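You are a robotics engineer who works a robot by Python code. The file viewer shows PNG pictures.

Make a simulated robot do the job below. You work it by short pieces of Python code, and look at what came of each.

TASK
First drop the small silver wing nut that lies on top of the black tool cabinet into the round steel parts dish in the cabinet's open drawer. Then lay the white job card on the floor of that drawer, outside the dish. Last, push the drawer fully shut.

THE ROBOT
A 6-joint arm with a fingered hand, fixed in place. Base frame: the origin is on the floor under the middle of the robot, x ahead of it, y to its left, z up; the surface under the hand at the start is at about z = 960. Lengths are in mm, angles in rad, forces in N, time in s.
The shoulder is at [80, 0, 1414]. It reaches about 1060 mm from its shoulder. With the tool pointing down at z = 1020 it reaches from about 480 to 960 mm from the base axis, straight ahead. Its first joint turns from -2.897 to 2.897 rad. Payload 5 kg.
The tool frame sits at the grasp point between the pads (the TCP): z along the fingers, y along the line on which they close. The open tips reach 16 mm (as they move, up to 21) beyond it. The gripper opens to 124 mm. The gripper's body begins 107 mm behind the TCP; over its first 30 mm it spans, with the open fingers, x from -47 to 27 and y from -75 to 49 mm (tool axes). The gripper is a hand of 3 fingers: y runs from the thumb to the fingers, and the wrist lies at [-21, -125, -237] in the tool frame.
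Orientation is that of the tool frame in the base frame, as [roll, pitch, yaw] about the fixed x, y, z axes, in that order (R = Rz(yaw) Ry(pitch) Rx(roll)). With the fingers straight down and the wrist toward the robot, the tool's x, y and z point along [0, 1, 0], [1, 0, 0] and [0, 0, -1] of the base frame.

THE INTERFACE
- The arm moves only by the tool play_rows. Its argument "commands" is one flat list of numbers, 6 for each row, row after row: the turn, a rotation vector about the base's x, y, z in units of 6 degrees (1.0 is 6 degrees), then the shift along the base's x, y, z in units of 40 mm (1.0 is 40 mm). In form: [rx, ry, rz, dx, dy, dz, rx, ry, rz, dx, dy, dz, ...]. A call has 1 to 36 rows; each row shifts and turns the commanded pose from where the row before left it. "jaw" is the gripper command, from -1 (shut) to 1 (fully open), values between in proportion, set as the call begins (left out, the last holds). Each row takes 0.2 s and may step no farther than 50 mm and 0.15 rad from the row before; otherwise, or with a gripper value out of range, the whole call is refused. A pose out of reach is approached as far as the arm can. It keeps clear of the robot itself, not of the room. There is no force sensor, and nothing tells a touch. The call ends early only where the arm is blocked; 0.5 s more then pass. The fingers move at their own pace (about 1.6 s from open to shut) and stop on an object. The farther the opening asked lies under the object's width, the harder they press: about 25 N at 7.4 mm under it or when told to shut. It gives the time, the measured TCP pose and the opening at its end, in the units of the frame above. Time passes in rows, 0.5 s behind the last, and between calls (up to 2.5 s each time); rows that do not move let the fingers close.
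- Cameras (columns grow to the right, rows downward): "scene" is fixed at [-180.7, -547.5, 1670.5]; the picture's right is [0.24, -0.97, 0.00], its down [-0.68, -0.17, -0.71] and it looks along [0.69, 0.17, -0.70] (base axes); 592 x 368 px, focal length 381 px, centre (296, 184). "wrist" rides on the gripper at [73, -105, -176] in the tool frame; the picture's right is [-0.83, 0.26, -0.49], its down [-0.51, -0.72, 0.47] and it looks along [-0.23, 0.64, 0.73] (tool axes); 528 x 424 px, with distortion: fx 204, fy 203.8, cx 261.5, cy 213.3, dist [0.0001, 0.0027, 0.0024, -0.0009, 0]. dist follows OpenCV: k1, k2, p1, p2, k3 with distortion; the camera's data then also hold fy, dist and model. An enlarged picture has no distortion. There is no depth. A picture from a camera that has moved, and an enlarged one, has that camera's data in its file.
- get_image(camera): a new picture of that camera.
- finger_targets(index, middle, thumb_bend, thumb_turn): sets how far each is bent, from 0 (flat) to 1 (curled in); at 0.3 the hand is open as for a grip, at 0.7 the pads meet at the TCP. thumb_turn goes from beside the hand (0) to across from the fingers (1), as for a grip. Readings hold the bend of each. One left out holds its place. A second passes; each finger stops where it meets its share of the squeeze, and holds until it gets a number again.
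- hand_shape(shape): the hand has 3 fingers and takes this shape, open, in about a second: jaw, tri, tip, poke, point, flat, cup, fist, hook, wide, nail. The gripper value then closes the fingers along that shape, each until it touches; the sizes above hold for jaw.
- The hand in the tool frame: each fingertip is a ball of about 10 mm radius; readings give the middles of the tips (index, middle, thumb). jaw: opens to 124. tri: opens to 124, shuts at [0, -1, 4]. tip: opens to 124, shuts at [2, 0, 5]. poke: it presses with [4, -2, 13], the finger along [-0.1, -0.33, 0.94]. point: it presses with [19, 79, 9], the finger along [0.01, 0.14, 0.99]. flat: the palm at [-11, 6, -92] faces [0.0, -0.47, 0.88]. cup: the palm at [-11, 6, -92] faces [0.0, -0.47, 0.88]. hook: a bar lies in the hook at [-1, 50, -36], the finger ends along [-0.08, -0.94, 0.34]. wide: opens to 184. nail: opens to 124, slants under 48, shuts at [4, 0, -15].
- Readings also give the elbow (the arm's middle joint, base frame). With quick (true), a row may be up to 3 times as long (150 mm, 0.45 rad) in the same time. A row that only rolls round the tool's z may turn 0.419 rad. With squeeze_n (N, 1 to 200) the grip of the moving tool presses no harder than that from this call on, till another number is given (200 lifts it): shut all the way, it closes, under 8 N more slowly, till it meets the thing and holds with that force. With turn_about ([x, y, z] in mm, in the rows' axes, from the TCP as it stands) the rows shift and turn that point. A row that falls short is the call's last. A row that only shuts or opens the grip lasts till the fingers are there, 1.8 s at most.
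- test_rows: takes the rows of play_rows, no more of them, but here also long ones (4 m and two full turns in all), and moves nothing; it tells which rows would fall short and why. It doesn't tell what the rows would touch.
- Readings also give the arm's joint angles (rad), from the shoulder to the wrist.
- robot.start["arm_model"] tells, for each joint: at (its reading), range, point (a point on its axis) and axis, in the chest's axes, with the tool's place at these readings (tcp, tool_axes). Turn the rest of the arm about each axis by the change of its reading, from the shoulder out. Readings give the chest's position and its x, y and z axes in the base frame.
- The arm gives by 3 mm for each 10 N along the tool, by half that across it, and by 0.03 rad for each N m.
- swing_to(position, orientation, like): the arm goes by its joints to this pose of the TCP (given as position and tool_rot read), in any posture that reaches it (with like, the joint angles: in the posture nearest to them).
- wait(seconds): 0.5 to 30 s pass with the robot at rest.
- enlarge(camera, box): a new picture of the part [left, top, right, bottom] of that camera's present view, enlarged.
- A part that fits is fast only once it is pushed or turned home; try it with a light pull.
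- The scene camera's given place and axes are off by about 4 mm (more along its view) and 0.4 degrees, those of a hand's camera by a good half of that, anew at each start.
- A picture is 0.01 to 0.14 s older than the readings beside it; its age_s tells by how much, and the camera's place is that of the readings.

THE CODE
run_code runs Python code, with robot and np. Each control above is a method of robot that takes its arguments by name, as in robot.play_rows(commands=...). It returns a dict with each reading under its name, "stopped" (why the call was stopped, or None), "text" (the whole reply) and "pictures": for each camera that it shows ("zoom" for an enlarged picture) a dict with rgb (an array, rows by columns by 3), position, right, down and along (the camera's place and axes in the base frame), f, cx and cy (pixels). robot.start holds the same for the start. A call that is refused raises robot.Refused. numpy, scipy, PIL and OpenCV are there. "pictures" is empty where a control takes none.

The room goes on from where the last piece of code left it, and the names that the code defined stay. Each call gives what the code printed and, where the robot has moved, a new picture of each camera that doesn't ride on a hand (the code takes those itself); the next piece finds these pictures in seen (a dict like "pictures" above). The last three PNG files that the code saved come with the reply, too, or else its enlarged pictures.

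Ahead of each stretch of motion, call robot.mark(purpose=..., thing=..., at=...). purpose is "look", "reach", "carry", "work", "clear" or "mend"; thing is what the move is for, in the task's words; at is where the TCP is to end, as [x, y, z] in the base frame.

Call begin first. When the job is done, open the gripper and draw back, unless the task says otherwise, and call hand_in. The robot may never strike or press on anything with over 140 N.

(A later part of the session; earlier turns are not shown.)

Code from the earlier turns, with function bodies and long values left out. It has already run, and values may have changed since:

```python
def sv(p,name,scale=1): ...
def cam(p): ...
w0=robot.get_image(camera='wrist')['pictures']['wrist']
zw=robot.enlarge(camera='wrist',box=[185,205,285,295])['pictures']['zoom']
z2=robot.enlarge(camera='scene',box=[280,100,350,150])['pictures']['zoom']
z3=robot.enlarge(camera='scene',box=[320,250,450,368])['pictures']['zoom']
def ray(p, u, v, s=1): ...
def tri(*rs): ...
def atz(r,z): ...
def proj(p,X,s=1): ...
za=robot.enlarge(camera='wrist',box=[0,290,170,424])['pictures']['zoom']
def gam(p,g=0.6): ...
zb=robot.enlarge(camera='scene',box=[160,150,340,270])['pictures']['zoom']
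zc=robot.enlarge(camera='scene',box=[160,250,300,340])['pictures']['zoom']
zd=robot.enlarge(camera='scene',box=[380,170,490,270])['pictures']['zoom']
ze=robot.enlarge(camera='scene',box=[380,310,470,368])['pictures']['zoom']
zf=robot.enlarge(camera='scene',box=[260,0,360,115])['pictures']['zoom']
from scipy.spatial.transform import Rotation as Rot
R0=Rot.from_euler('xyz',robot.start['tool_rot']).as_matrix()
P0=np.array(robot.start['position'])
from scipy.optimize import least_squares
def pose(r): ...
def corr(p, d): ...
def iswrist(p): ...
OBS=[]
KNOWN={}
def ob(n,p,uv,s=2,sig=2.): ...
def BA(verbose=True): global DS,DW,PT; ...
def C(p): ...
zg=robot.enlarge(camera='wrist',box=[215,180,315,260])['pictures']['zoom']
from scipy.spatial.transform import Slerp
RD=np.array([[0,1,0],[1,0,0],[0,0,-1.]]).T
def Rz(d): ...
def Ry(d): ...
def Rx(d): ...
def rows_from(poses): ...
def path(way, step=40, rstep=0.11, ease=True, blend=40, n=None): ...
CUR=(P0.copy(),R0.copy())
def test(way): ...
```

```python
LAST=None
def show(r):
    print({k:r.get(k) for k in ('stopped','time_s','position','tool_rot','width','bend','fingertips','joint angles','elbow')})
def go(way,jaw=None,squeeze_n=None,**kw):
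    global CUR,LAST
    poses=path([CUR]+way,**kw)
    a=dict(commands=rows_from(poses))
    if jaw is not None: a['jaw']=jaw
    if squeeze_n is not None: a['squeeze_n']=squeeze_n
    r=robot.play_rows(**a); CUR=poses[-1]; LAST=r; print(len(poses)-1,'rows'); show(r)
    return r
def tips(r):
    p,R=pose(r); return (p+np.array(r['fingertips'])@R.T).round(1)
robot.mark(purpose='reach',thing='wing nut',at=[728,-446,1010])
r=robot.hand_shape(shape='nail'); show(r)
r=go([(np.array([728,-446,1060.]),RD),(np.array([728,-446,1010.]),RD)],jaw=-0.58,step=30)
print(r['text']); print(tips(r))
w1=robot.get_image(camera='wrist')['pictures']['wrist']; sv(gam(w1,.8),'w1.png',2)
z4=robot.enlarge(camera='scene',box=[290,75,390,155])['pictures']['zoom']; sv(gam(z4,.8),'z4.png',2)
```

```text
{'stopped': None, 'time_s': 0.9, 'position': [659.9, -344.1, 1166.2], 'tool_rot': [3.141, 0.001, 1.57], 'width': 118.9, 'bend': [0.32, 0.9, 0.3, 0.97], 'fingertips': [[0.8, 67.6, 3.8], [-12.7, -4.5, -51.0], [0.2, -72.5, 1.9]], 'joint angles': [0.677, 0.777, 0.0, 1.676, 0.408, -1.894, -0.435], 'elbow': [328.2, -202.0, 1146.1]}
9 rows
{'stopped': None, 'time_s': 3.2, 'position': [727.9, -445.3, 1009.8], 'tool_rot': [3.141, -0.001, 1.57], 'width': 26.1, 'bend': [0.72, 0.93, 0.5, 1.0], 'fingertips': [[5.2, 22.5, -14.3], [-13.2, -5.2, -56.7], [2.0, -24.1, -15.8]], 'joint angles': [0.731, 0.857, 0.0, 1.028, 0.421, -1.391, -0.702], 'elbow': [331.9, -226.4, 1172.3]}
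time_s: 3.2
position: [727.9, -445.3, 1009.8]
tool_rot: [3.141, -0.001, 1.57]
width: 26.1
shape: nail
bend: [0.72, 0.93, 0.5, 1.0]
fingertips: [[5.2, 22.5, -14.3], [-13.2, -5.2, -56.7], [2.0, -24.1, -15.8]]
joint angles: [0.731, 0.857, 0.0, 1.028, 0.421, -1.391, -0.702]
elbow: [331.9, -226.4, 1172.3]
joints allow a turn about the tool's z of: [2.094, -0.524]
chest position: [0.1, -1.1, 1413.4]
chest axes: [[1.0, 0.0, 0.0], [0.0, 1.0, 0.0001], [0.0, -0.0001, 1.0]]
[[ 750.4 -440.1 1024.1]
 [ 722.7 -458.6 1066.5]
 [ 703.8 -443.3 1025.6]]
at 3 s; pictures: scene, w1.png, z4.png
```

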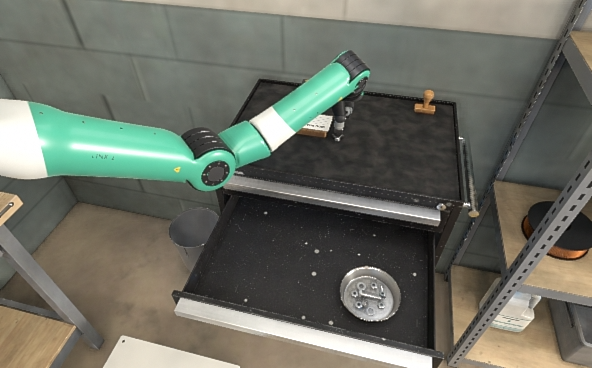

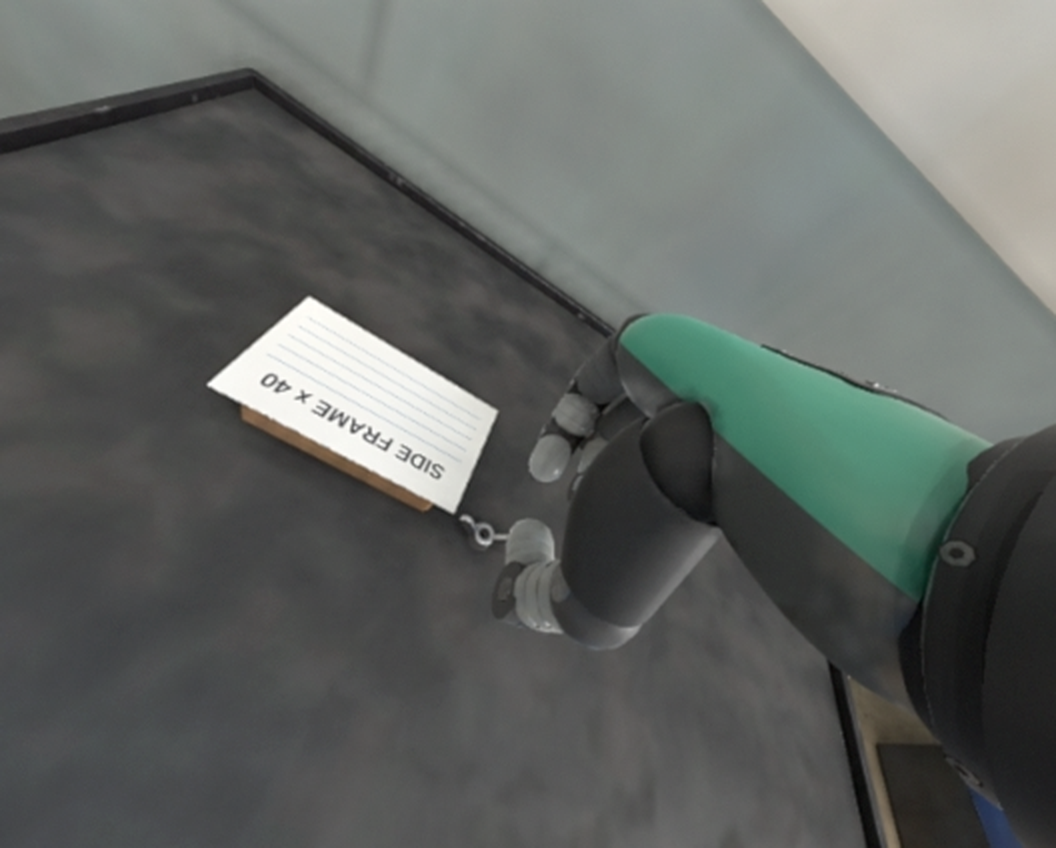

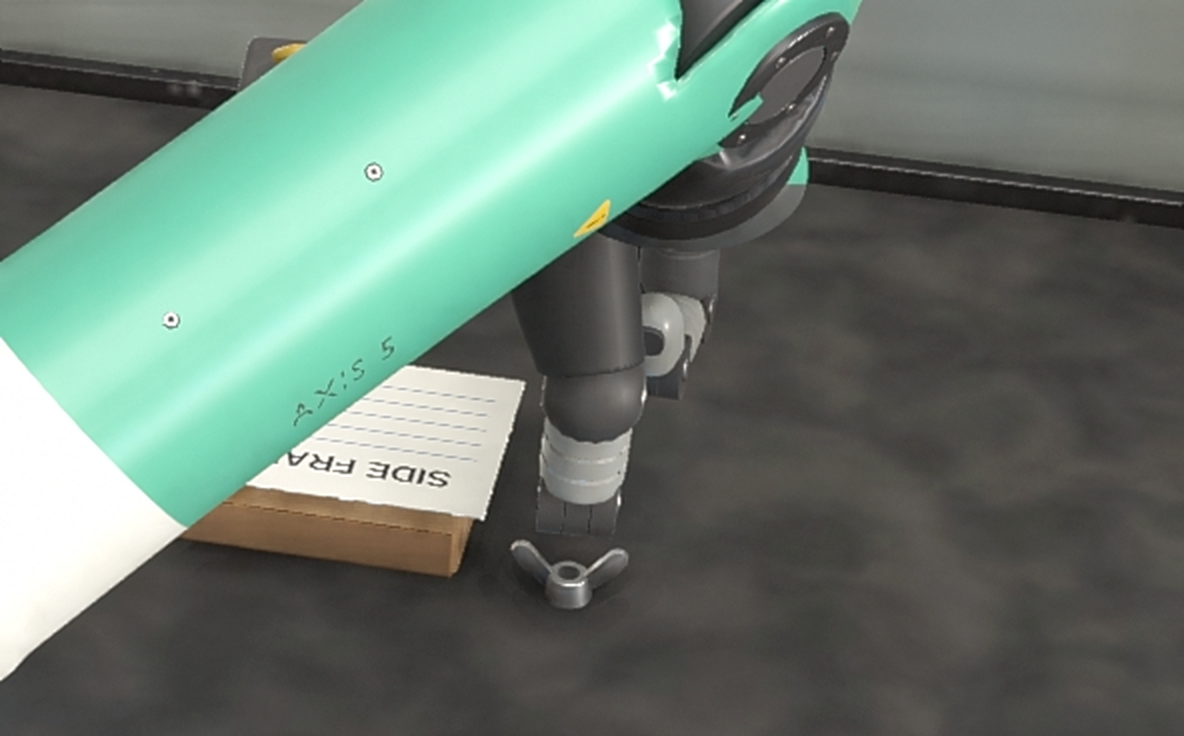

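```python
zh=robot.enlarge(camera='wrist',box=[215,205,305,300])['pictures']['zoom']; sv(gam(zh,.8),'zh.png',2)
zi=robot.enlarge(camera='wrist',box=[95,135,260,275])['pictures']['zoom']; sv(gam(zi,.8),'zi.png',2)
for n in ('nut','nearR','farR','blockR'): print(n,proj(C(zh),PT[n],2).round(1),proj(C(zi),PT[n],2).round(1))
for t in tips(LAST): print(proj(C(zh),t,2).round(1))
```

```text
nut [383.1 538.9] [928.8 790.6]
nearR [244.  453.7] [834.7 733. ]
farR [437.2   0.8] [965.4 426.7]
blockR [107.4 445.8] [742.3 727.6]
[633.9 228.4]
[960.3 364.8]
[563.  587.2]
at 3 s; pictures: zh.png, zi.png
```

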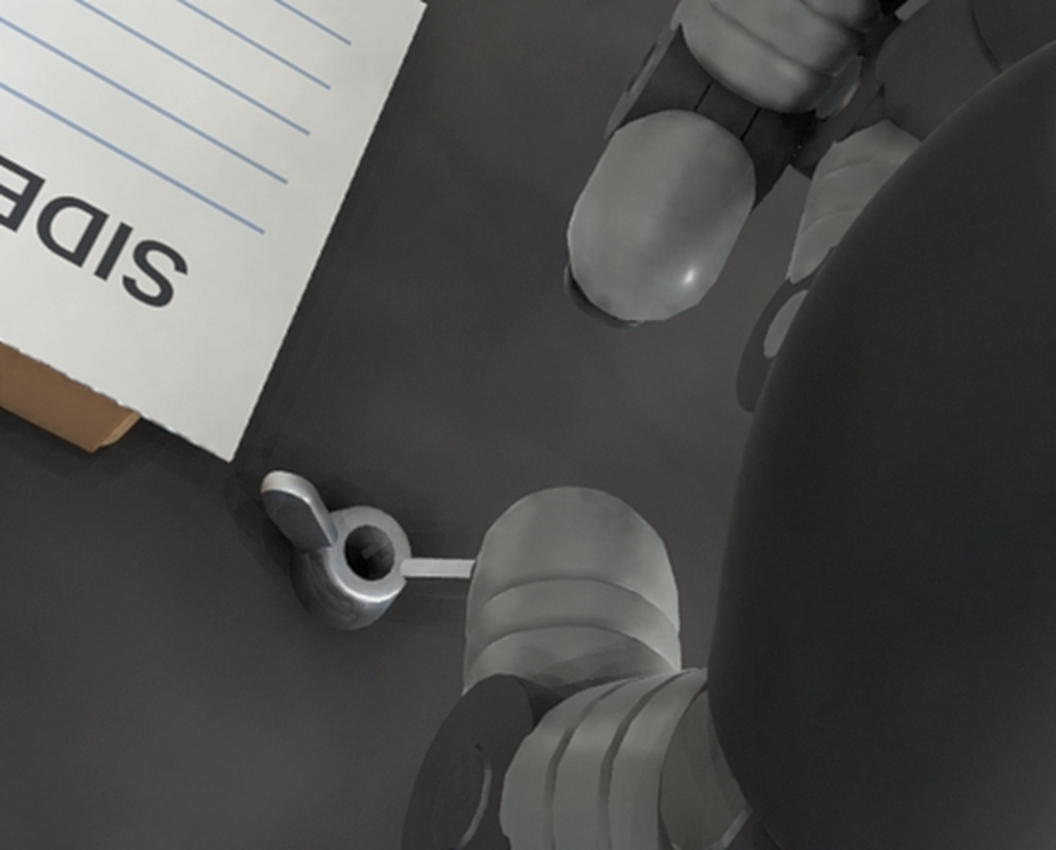

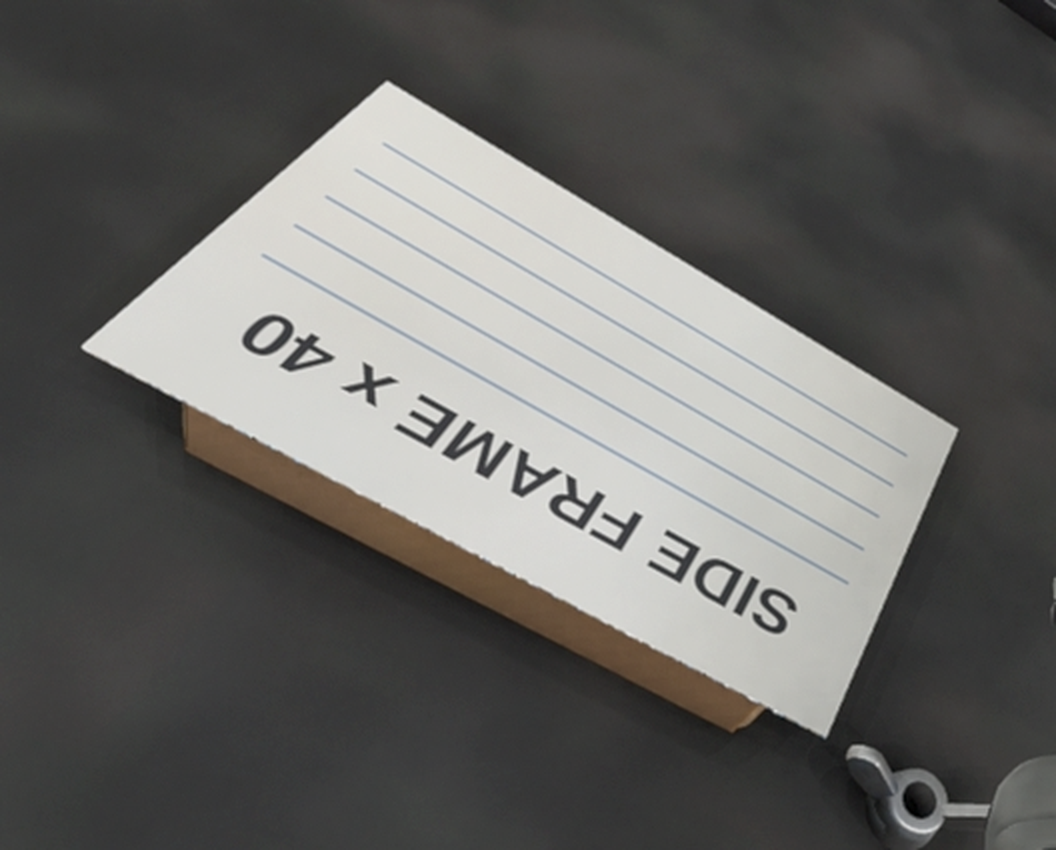

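```python
ob('nut',zh,(370,552),sig=4)
for n,uv in [('farL',(387,80)),('farR',(959,430)),('nearR',(827,738)),('nearL',(81,347)),('blockR',(734,732)),('blockL',(189,453))]:
    ob(n,zi,uv,sig=3)
T1=tips(LAST); KNOWN['i1']=T1[0]; ob('i1',zh,(648,237),sig=6)
KNOWN['t1']=T1[2]; ob('t1',zh,(572,591),sig=6)
BA()
print('wing L',tri(ray(C(zh),283,486,2),ray(C(z2),846,507,2),ray(C(zw),742,683,2)))
print('wing R',atz(ray(C(z2),1003,520,2),976))
print('base centre',atz(ray(C(zh),346,574,2),958),atz(ray(C(z2),923,584,2),958))
```

```text
DS [-1.58 -1.71  6.85 -0.03 -0.56  0.38] DW [-0.92 -1.26 -2.09 -0.28 -0.21  0.2 ] cost 15.1 n 76
blockL [ 722.4 -296.5  962.6] [1.1 0.6 1.4]
blockR [ 722.2 -402.   962.5] [1.1 0.6 1.5]
farL [ 790.8 -285.8  994.2] [1.4 0.6 1.4]
farR [ 791.1 -412.5  993.1] [1.3 0.6 1.5]
hL [ 504.1 -158.3  927.1] [1.2 1.2 2.5]
nearL [ 715.5 -285.6  992.8] [1.  0.6 1.3]
nearR [ 715.6 -412.7  992.3] [1.  0.6 1.4]
nut [ 725.1 -439.8  968.9] [1.1 0.6 1.5]
sp1 [ 477.4 -402.4  760.4] [1.2 1.3 2.8]
wing L (array([ 723.1, -423.6,  977.1]), array([0.5, 0.7, 0.4]))
wing R [ 728.  -455.3  976. ]
base centre [ 725.  -440.7  958. ] [ 727.  -440.5  958. ]
at 3 s; pictures: none, as the robot has not moved
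```

```python
robot.mark(purpose='reach',thing='wing nut',at=[726.3,-444.3,955])
r=go([(np.array([726.4,-444.8,985.]),RD),(np.array([726.4,-444.8,955.]),RD)],step=14,blend=10)
print(tips(r))
zj=robot.enlarge(camera='wrist',box=[215,205,305,300])['pictures']['zoom']; sv(gam(zj,.8),'zj.png',2)
z5=robot.enlarge(camera='scene',box=[305,110,375,160])['pictures']['zoom']; sv(gam(z5,.8),'z5.png',2)
```

```text
5 rows
{'stopped': None, 'time_s': 4.5, 'position': [727.8, -446.5, 955.8], 'tool_rot': [3.141, 0.001, 1.57], 'width': 25.9, 'bend': [0.72, 0.93, 0.5, 1.0], 'fingertips': [[5.6, 23.1, -15.1], [-13.4, -3.8, -57.1], [2.0, -24.1, -15.8]], 'joint angles': [0.73, 0.826, 0.0, 0.939, 0.433, -1.279, -0.752], 'elbow': [327.4, -219.9, 1159.5]}
[[ 750.9 -440.9  970.9]
 [ 724.  -459.8 1012.9]
 [ 703.7 -444.5  971.6]]
at 5 s; pictures: scene, zj.png, z5.png
```

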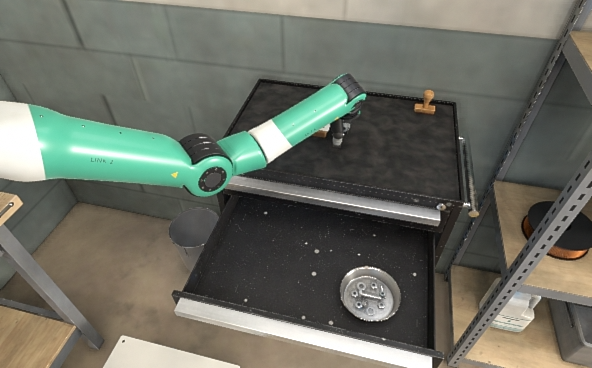

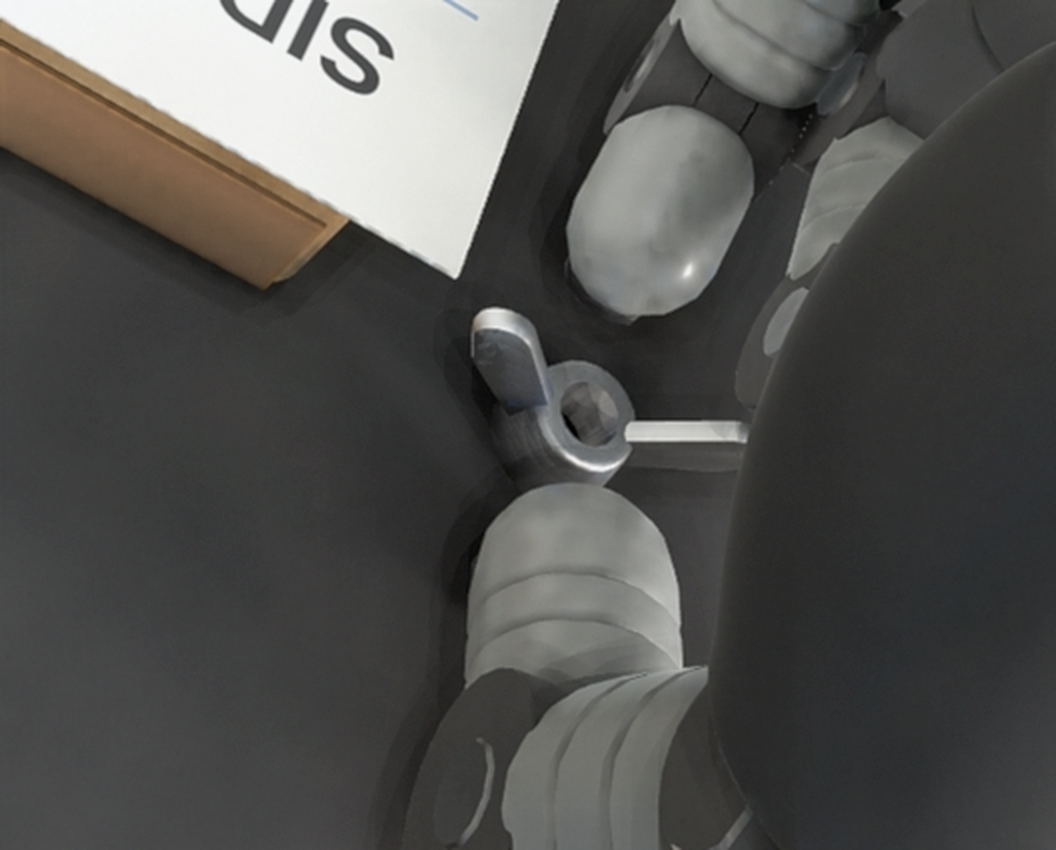

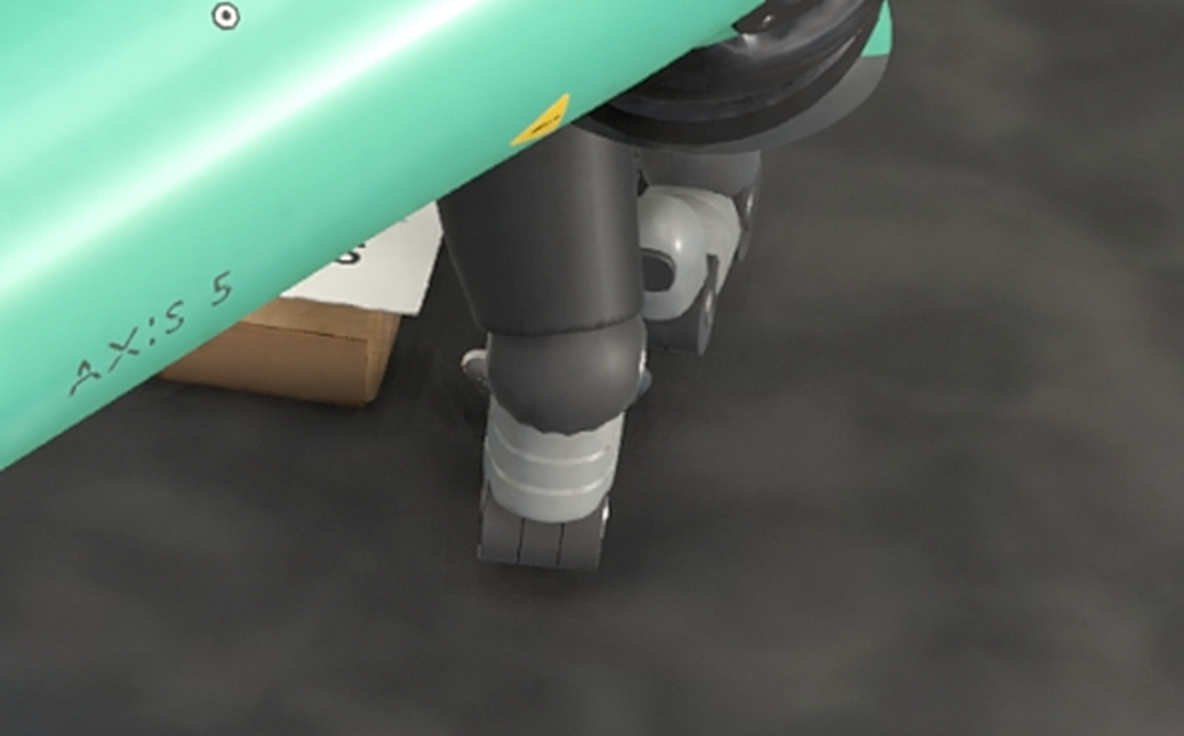

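```python
p,R=pose(LAST)
for z in (968,969,970): 
    X=atz(ray(C(zj),589,413,2),z); print(X,(R.T@(X-p)).round(1))
print('wings',atz(ray(C(zj),497,325,2),978))
print(proj(C(zj),PT['nut'],2),proj(C(zj),PT['nearR'],2),proj(C(zj),PT['blockR'],2))
```

```text
[ 726.3 -439.7  968. ] [  6.8  -1.5 -12.2]
[ 725.6 -439.3  969. ] [  7.2  -2.2 -13.2]
[ 725.  -438.8  970. ] [  7.7  -2.8 -14.2]
wings [ 723.9 -422.7  978. ]
[590.85745307 419.42860518] [454.43248071 290.24150541] [262.50309934 300.64269592]
at 5 s; pictures: none, as the robot has not moved
```

```python
r=go([(CUR[0]+[-0.5,2.7,0],RD)],n=1,ease=False)
r=robot.play_rows(commands=[0]*6,jaw=-1,squeeze_n=5); show(r); LAST=r
zk=robot.enlarge(camera='wrist',box=[215,205,305,300])['pictures']['zoom']; sv(gam(zk,.8),'zk.png',2)
```

```text
1 rows
{'stopped': None, 'time_s': 5.2, 'position': [725.4, -444.1, 955.0], 'tool_rot': [3.139, 0.001, 1.57], 'width': 26.4, 'bend': [0.72, 0.93, 0.5, 1.0], 'fingertips': [[4.0, 23.2, -15.5], [-13.4, -3.8, -57.1], [2.0, -24.1, -15.8]], 'joint angles': [0.728, 0.815, 0.0, 0.958, 0.431, -1.286, -0.745], 'elbow': [326.8, -220.0, 1157.8]}
{'stopped': None, 'time_s': 6.9, 'position': [725.3, -443.7, 954.6], 'tool_rot': [3.141, 0.001, 1.57], 'width': 7.6, 'bend': [0.74, 0.97, 0.5, 1.0], 'fingertips': [[6.1, 12.5, -15.0], [-13.0, -4.3, -64.5], [2.5, -17.6, -16.4]], 'joint angles': [0.728, 0.815, 0.0, 0.958, 0.431, -1.286, -0.745], 'elbow': [326.8, -220.0, 1157.8]}
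at 7 s; pictures: scene, zk.png
```

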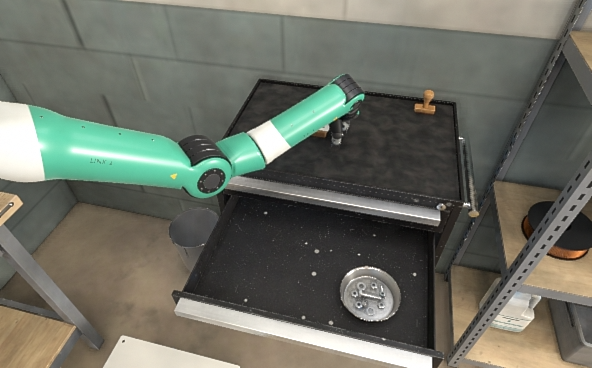

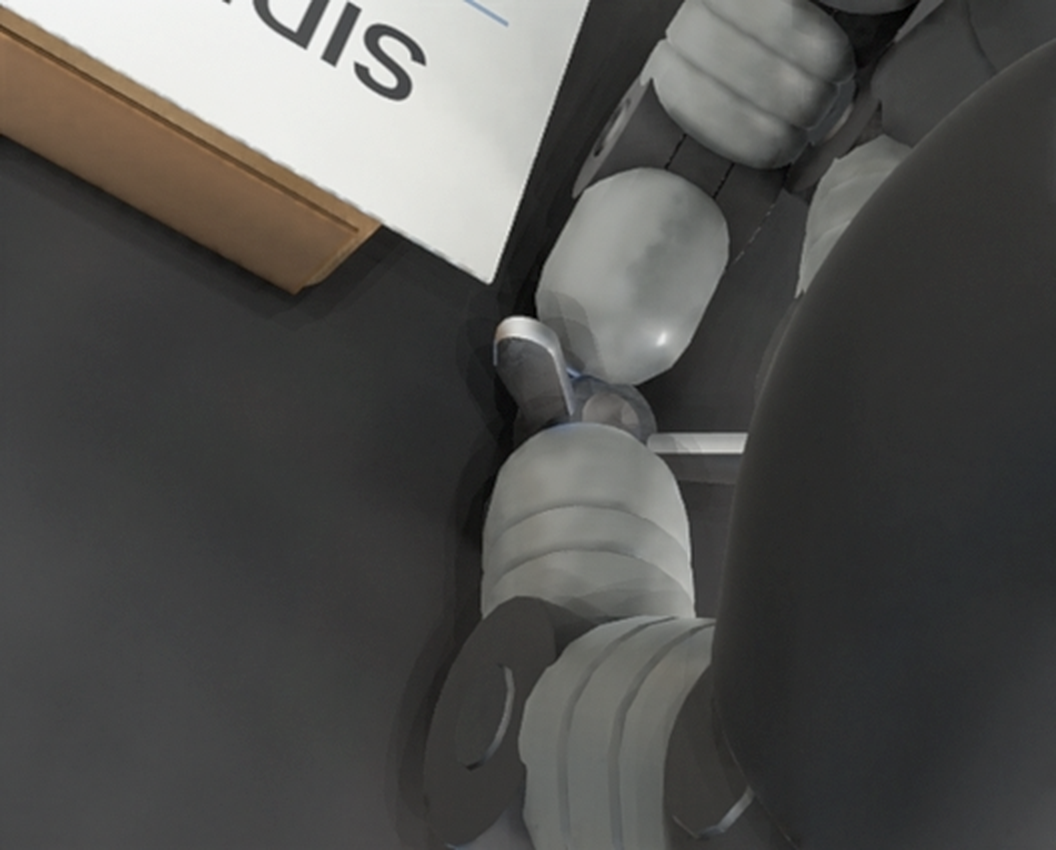

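```python
robot.mark(purpose='carry',thing='wing nut',at=[347,-604,780])
r=go([(CUR[0]+[0,0,48],RD)],n=6,ease=False)
zl=robot.enlarge(camera='wrist',box=[215,205,305,300])['pictures']['zoom']; sv(gam(zl,.8),'zl.png',2)
z6=robot.enlarge(camera='scene',box=[305,105,375,155])['pictures']['zoom']; sv(gam(z6,.8),'z6.png',2)
AM=robot.start['arm_model']; CH=np.array(robot.start['chest position'])
def fk(q):
    T=np.eye(4); pts=[]
    for i in range(7):
        pt=np.array(AM['point'][i]); pts.append(T[:3,:3]@pt+T[:3,3]+CH)
        if i==2: continue
        Rr=Rot.from_rotvec(np.array(AM['axis'][i])*(q[i]-AM['at'][i])).as_matrix()
        A=np.eye(4);A[:3,:3]=Rr;A[:3,3]=pt-Rr@pt; T=T@A
    return T[:3,:3]@np.array(AM['tcp'])+T[:3,3]+CH, T[:3,:3]@np.array(AM['tool_axes']).T, np.array(pts)
def ik(P,R,q0):
    def f(q):
        p,S,_=fk(q); return np.r_[p-P,200*Rot.from_matrix(S@R.T).as_rotvec(),q[2]]
    return least_squares(f,q0).x
def chk(way,q=None):
    q=np.array(LAST['joint angles']) if q is None else q
    for P,R in way:
        q=ik(np.array(P,float),R,q); _,_,pts=fk(q); print(np.round(P),'q',q.round(2),'elbow',pts[3].round(),'wrist',pts[5].round())
chk([((726,-442,1003),RD),((560,-520,1010),Rz(-15)@RD),((400,-590,960),Rz(-30)@RD),((347,-604,780),Rz(-30)@RD),((347,-604,780),RD)])
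print('shelf foot',atz(ray(C(ze),875,700,2),0))
```

```text
6 rows
{'stopped': None, 'time_s': 8.6, 'position': [726.1, -442.4, 1003.4], 'tool_rot': [3.141, 0.001, 1.57], 'width': 6.9, 'bend': [0.74, 0.99, 0.5, 1.0], 'fingertips': [[6.1, 12.5, -15.0], [-13.1, -3.1, -69.6], [3.6, -16.3, -17.3]], 'joint angles': [0.728, 0.836, 0.0, 1.049, 0.419, -1.389, -0.698], 'elbow': [328.2, -222.8, 1164.6]}
[ 726 -442 1003] q [ 0.73  0.84 -0.    1.05  0.42 -1.39 -0.7 ] elbow [ 330. -223. 1165.] wrist [ 601. -463. 1240.]
[ 560 -520 1010] q [ 0.96  0.63 -0.    1.45  0.4  -1.56 -0.6 ] elbow [ 239. -229. 1103.] wrist [ 434. -508. 1247.]
[ 400 -590  960] q [ 1.22  0.5   0.    1.53  0.4  -1.51 -0.61] elbow [ 161. -221. 1069.] wrist [ 281. -546. 1197.]
[ 347 -604  780] q [ 1.31  0.43 -0.    1.15  0.49 -1.14 -0.89] elbow [ 134. -204. 1053.] wrist [ 228. -560. 1017.]
[ 347 -604  780] q [ 1.35  0.64 -0.    0.79  0.65 -1.33 -1.47] elbow [ 142. -275. 1105.] wrist [ 222. -625. 1017.]
shelf foot [ 551.3 -996.6    0. ]
at 9 s; pictures: scene, zl.png, z6.png
```

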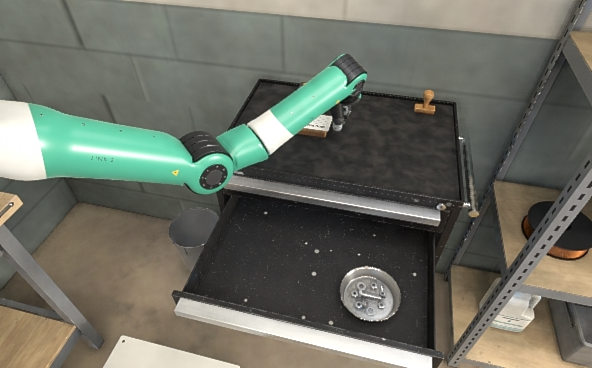

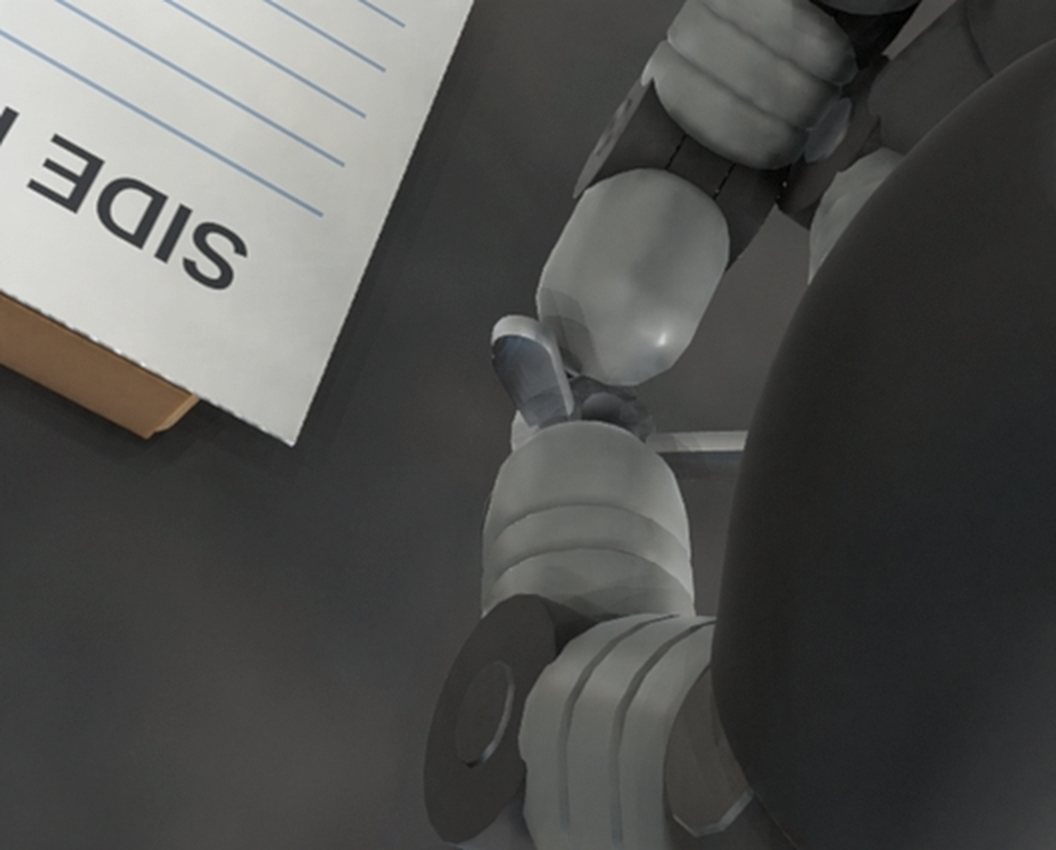

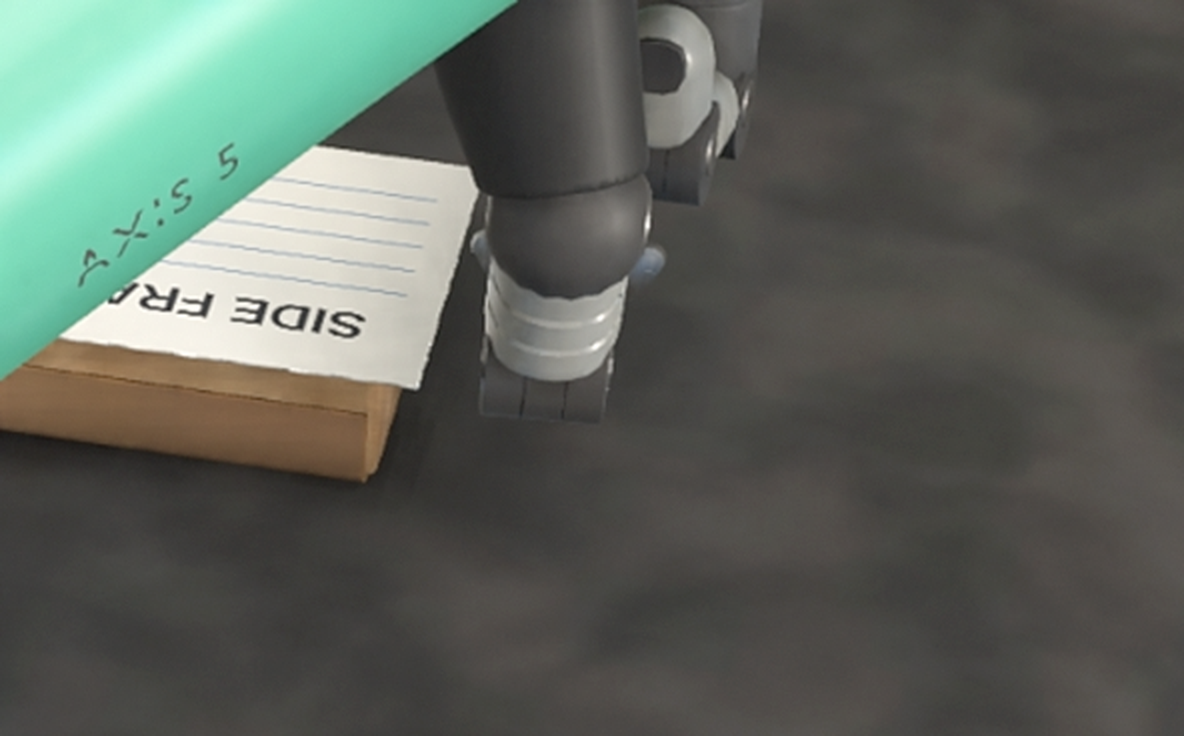

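```python
print('dish',atz(ray(C(z3),490,300,2),762),atz(ray(C(z3),500,273,2),790))
RA=Rz(-30)@RD
way=[(np.array([440,-560,1010.]),Rz(-23)@RD),(np.array([345,-603,920.]),RA),(np.array([345,-603,815.]),RA)]
r=go(way,step=36,blend=60)
w2=robot.get_image(camera='wrist')['pictures']['wrist']; sv(gam(w2,.8),'w2.png',2)
zm=robot.enlarge(camera='wrist',box=[165,185,315,335])['pictures']['zoom']; sv(gam(zm,.8),'zm.png',2)
z7=robot.enlarge(camera='scene',box=[310,230,440,340])['pictures']['zoom']; sv(gam(z7,.8),'z7.png',2)
```

```text
dish [ 344.  -598.6  762. ] [ 340.9 -599.6  790. ]
17 rows
{'stopped': None, 'time_s': 12.5, 'position': [345.3, -603.4, 815.2], 'tool_rot': [-3.138, -0.003, 1.05], 'width': 6.4, 'bend': [0.75, 0.99, 0.5, 1.0], 'fingertips': [[6.1, 12.5, -15.0], [-13.1, -3.1, -69.6], [2.7, -15.9, -16.4]], 'joint angles': [1.314, 0.429, 0.0, 1.248, 0.471, -1.232, -0.85], 'elbow': [133.7, -202.6, 1051.7]}
at 13 s; pictures: scene, w2.png, zm.png, z7.png
```

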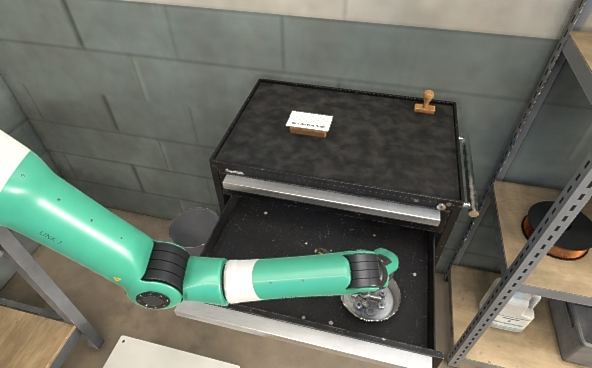

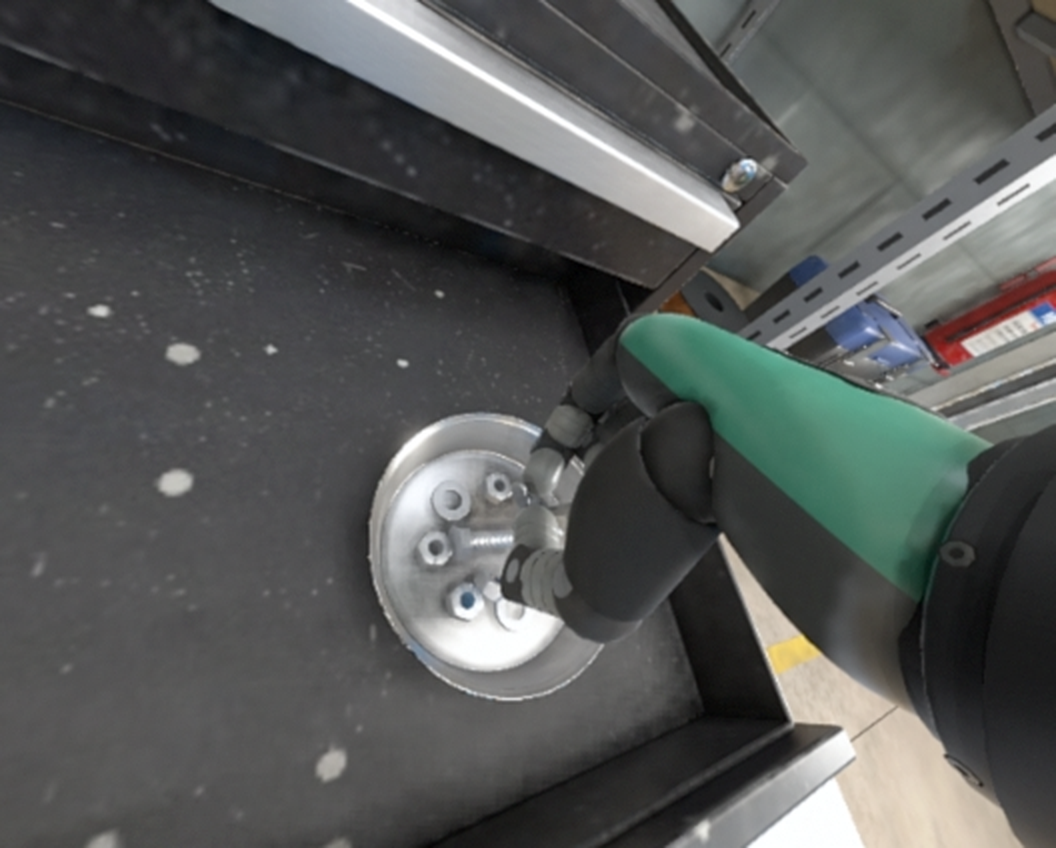

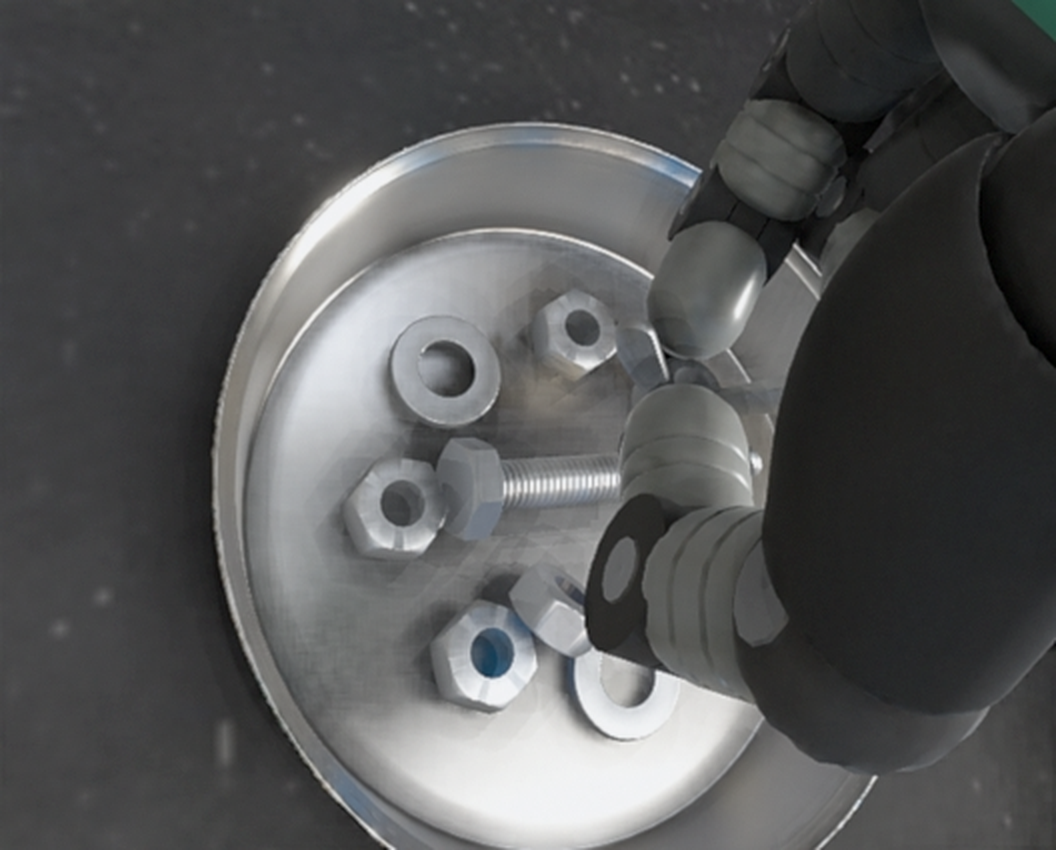

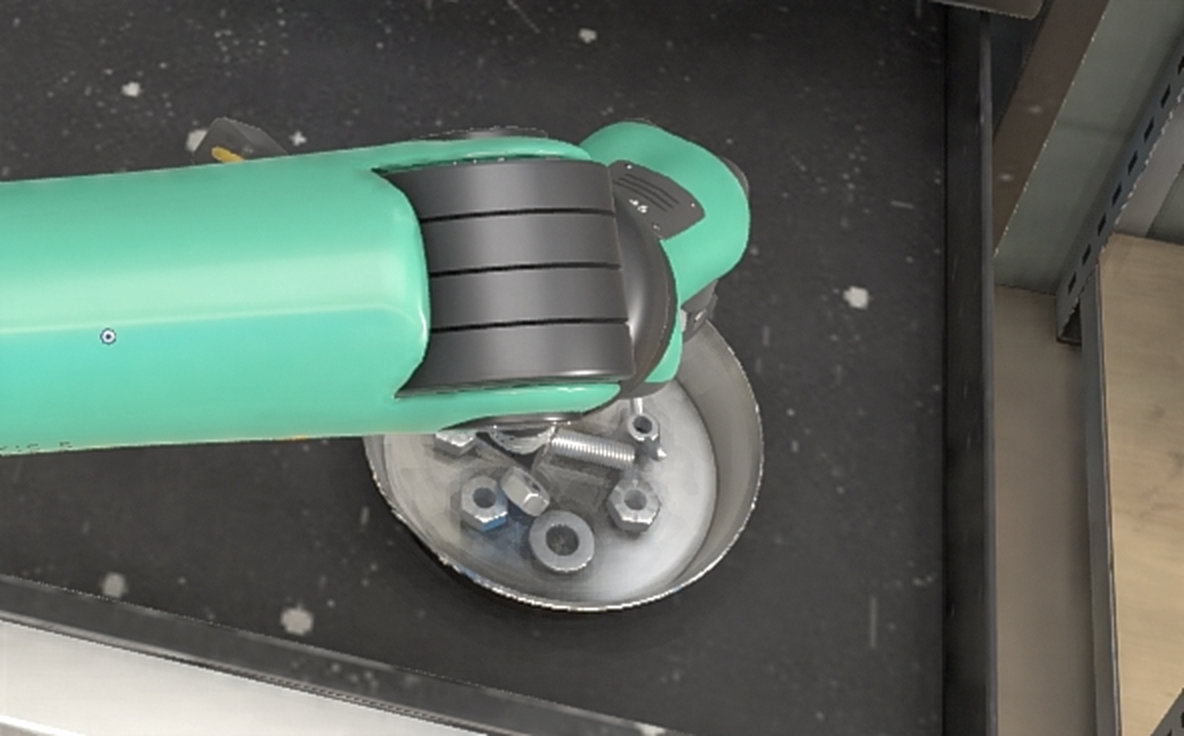

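```python
ob('washer',zm,(446,369),sig=3); ob('washer',z3,(444,224))
ob('nutA',zm,(402,502),sig=3); ob('nutA',z3,(402,268))
ob('nutB',zm,(492,653),sig=3); ob('nutB',z3,(429,339))
ob('sp1',w2,(98,311),sig=1.5)
ob('sp2',w2,(182,353),sig=1.5); ob('sp2',zb,(1001,621))
ob('sp3',w2,(175,482),sig=1.5); ob('sp3',z3,(149,148))
ob('sp4',w2,(331,764),sig=1.5); ob('sp4',z3,(255,454))
ob('sp5',w2,(402,363),sig=1.5); ob('sp5',z3,(430,29))
ob('ohR',w2,(834,780),sig=1.5); ob('ohR',ze,(679,597),sig=3)
ob('hR',w2,(740,225),sig=1.5); ob('hR',zd,(631,372),sig=3)
ob('hRb',w2,(711,252),sig=1.5); ob('hRb',zd,(614,413),sig=3)
ob('tdRb',w2,(652,288),sig=1.5); ob('tdRb',zd,(637,461),sig=3)
ob('opR',w2,(856,757),sig=1.5); ob('opR',ze,(828,620),sig=4)
BA()
z8=robot.enlarge(camera='scene',box=[280,100,350,150])['pictures']['zoom']; sv(z8,'z8.png',2)
```

```text
DS [-0.95 -1.26  4.96 -0.04 -0.58  0.3 ] DW [-0.81 -1.23 -2.42 -0.27 -0.25  0.11] cost 16.8 n 126
blockL [ 722.1 -296.5  962.5] [1.  0.5 1.3]
blockR [ 722.1 -402.1  962.3] [1.  0.6 1.2]
farL [ 790.5 -285.7  994.1] [1.2 0.6 1.4]
farR [ 791.1 -412.5  993. ] [1.2 0.6 1.3]
hL [ 503.4 -158.4  926.6] [0.9 0.9 2.3]
hR [ 503.6 -740.7  926.3] [1.7 1.6 1.4]
hRb [ 504.4 -740.9  902.8] [1.8 1.6 1.5]
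nearL [ 715.1 -285.6  992.7] [0.9 0.5 1.2]
nearR [ 715.6 -412.8  992.2] [1.  0.5 1.1]
nut [ 725.1 -439.9  968.7] [1.  0.6 1.2]
nutA [ 337.8 -562.   782.4] [1.  1.1 2.7]
nutB [ 309.6 -576.8  781.4] [0.8 1.1 2.3]
ohR [ 196.4 -740.5  834. ] [0.7 1.4 1.3]
opR [ 198.6 -764.7  835. ] [0.8 1.5 1.4]
sp1 [ 476.9 -403.   759.7] [1.1 0.8 1.7]
sp2 [ 459.2 -438.4  756.5] [10.7  2.8 15.1]
sp3 [ 384.1 -446.6  756.9] [2.8 1.2 5.9]
sp4 [ 256.6 -516.7  758.6] [0.7 0.9 2.3]
sp5 [ 475.  -558.4  757.4] [3.9 1.3 5.3]
tdRb [ 541.7 -765.5  837.2] [2.3 1.9 2.2]
washer [ 365.6 -576.3  776.2] [1.3 1.2 2.9]
at 13 s; pictures: z8.png
```

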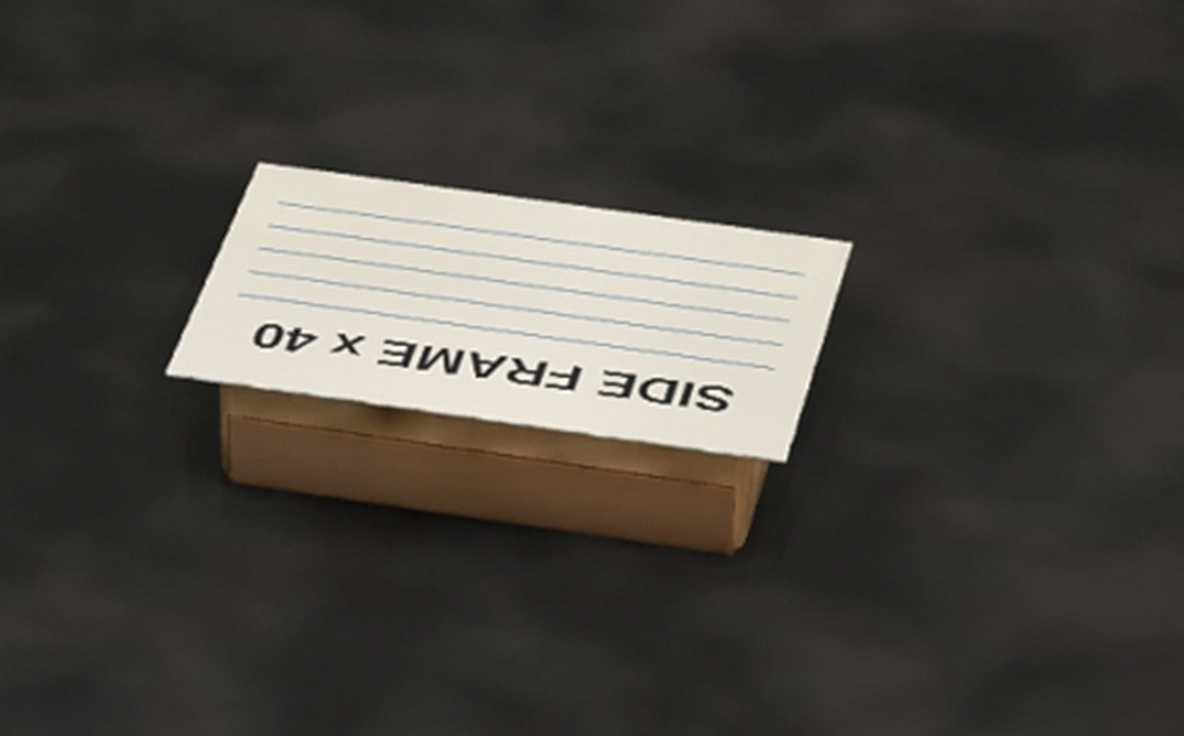

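```python
print('centre',atz(ray(C(z3),490,300,2),774),'free',atz(ray(C(z3),517,335,2),774),atz(ray(C(z3),495,255,2),774))
for n,uv,z in [('bolt head',(438,272),783),('bolt end',(565,298),779),('nutC',(569,342),782),('washer2',(501,380),776),('edge nut',(467,335),782),('nutD',(520,219),782),('wing',(577,272),783)]: print(n,atz(ray(C(z3),*uv,2),z))
def circ(P):
    P=np.array(P)[:,:2];A=np.c_[2*P,np.ones(len(P))];s=np.linalg.lstsq(A,(P**2).sum(1),rcond=None)[0];return s[:2].round(1),np.sqrt(s[2]+s[:2]@s[:2]).round(1)
for z in (795,800,805,810):
    print(z,circ([atz(ray(C(z3),*uv,2),z) for uv in [(312,255),(690,295),(480,103),(530,443),(360,145),(640,405),(380,385)]]),circ([atz(ray(C(w2),*uv,2),z) for uv in [(369,540),(480,413),(515,699),(400,450),(420,660),(600,650)]]))
```

```text
centre [ 336.5 -598.9  774. ] free [ 323.6 -611.2  774. ] [ 357.4 -598.7  774. ]
bolt head [ 338.8 -576.4  783. ]
bolt end [ 341.7 -628.2  779. ]
nutC [ 321.  -631.1  782. ]
washer2 [ 301.6 -606.9  776. ]
edge nut [ 314.4 -591.2  782. ]
nutD [ 371.7 -606.5  782. ]
wing [ 352.2 -631.5  783. ]
795 (array([ 341.6, -600. ]), np.float64(75.6)) (array([ 339.6, -603.1]), np.float64(77.0))
800 (array([ 338.7, -599.6]), np.float64(75.1)) (array([ 338.4, -600.1]), np.float64(75.1))
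805 (array([ 335.7, -599.3]), np.float64(74.7)) (array([ 337.1, -597.1]), np.float64(73.1))
810 (array([ 332.7, -599. ]), np.float64(74.2)) (array([ 335.9, -594.2]), np.float64(71.2))
at 13 s; pictures: none, as the robot has not moved
```

```python
robot.mark(purpose='carry',thing='wing nut',at=[327,-613,794])
r=go([(np.array([327,-613,794.]),RA)],step=15)
robot.mark(purpose='clear',thing='wing nut',at=[327,-613,794])
r=robot.play_rows(commands=[0]*6,jaw=-0.5,squeeze_n=200); show(r); LAST=r
zn=robot.enlarge(camera='wrist',box=[165,185,315,335])['pictures']['zoom']; sv(gam(zn,.9),'zn.png',2)
```

```text
3 rows
{'stopped': None, 'time_s': 13.5, 'position': [328.1, -611.8, 794.3], 'tool_rot': [-3.14, -0.003, 1.05], 'width': 6.4, 'bend': [0.75, 0.99, 0.5, 1.0], 'fingertips': [[6.1, 12.5, -15.0], [-13.1, -3.1, -69.6], [2.7, -15.9, -16.4]], 'joint angles': [1.349, 0.449, 0.0, 1.162, 0.497, -1.189, -0.916], 'elbow': [125.0, -209.4, 1057.7]}
{'stopped': None, 'time_s': 14.8, 'position': [328.3, -611.6, 794.6], 'tool_rot': [-3.14, -0.003, 1.05], 'width': 30.4, 'bend': [0.71, 0.93, 0.5, 1.0], 'fingertips': [[4.8, 24.3, -14.3], [-13.9, -3.5, -58.4], [2.8, -26.2, -16.7]], 'joint angles': [1.347, 0.447, 0.0, 1.164, 0.496, -1.19, -0.915], 'elbow': [125.0, -209.4, 1057.7]}
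at 15 s; pictures: scene, zn.png
```

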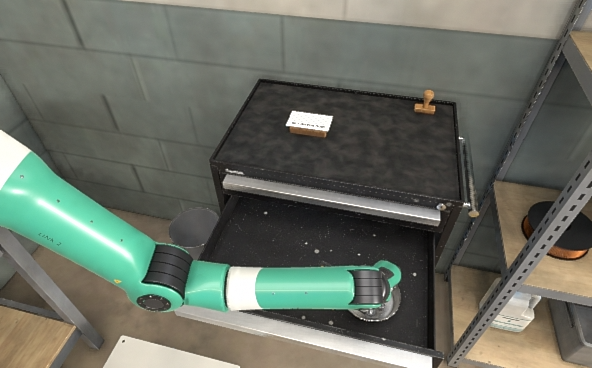

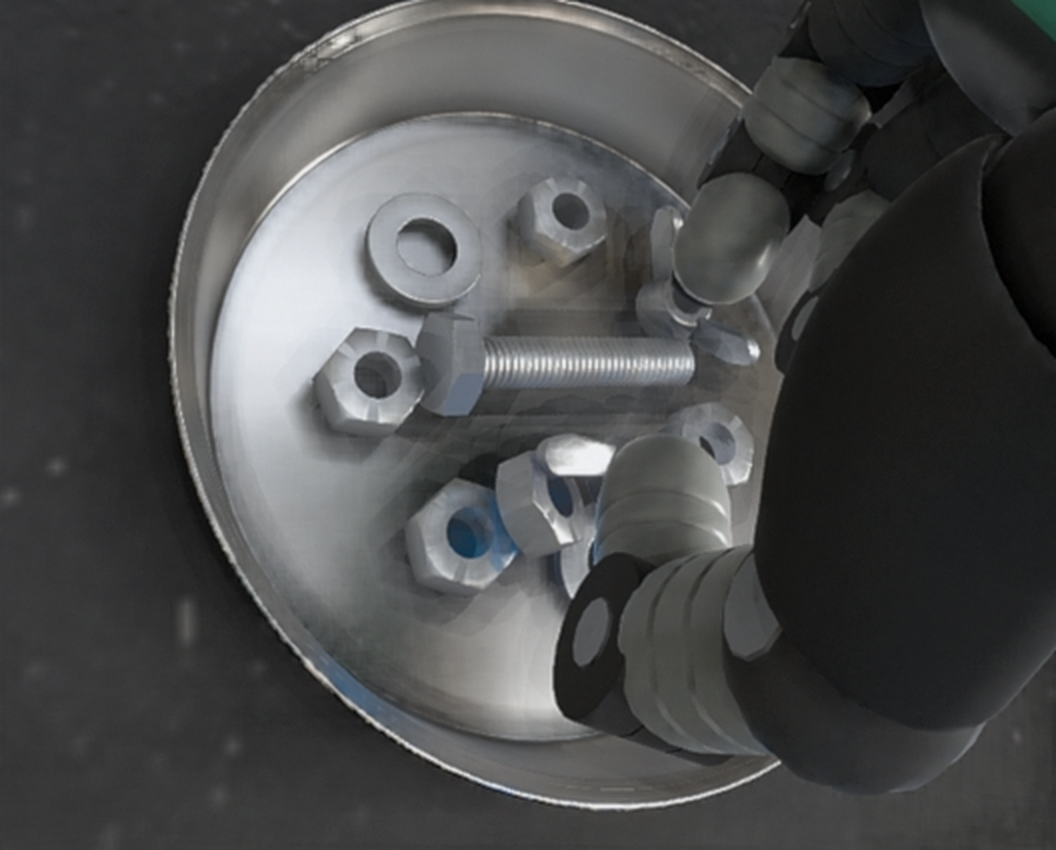

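```python
robot.mark(purpose='reach',thing='job card',at=[753,-347,1002])
way=[(np.array([335,-595,930.]),RA),(np.array([420,-530,1045.]),Rz(-22)@RD),(np.array([700,-370,1065.]),RD),(np.array([753,-347,1045.]),RD)]
r=go(way,step=44,blend=55)
r=robot.hand_shape(shape='jaw'); show(r); LAST=r
zo=robot.enlarge(camera='wrist',box=[150,160,310,310])['pictures']['zoom']; sv(gam(zo,.8),'zo.png',2)
z9=robot.enlarge(camera='scene',box=[330,260,410,325])['pictures']['zoom']; sv(z9,'z9.png',2)
for n in ('farL','farR','nearL','nearR'): print(n,proj(C(zo),PT[n],2).round(1))
```

```text
17 rows
{'stopped': None, 'time_s': 18.7, 'position': [753.7, -347.7, 1047.7], 'tool_rot': [-3.138, -0.004, 1.576], 'width': 30.7, 'bend': [0.71, 0.93, 0.5, 1.0], 'fingertips': [[4.8, 24.3, -14.3], [-13.4, -3.5, -57.7], [2.8, -26.2, -16.7]], 'joint angles': [0.592, 0.778, 0.0, 1.283, 0.346, -1.513, -0.517], 'elbow': [344.2, -179.3, 1146.9]}
{'stopped': None, 'time_s': 19.6, 'position': [754.1, -347.5, 1047.4], 'tool_rot': [-3.141, -0.004, 1.572], 'width': 117.5, 'bend': [0.31, 0.32, 0.29, 0.98], 'fingertips': [[9.3, 69.7, 3.9], [-15.4, 67.6, 4.5], [1.2, -72.7, 2.1]], 'joint angles': [0.592, 0.777, 0.0, 1.285, 0.347, -1.51, -0.515], 'elbow': [344.5, -176.3, 1147.2]}
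farL [425.4 355.1]
farR [868.8 602.3]
nearL [253.5 660.5]
nearR [805.2 919.3]
at 20 s; pictures: scene, zo.png, z9.png
```

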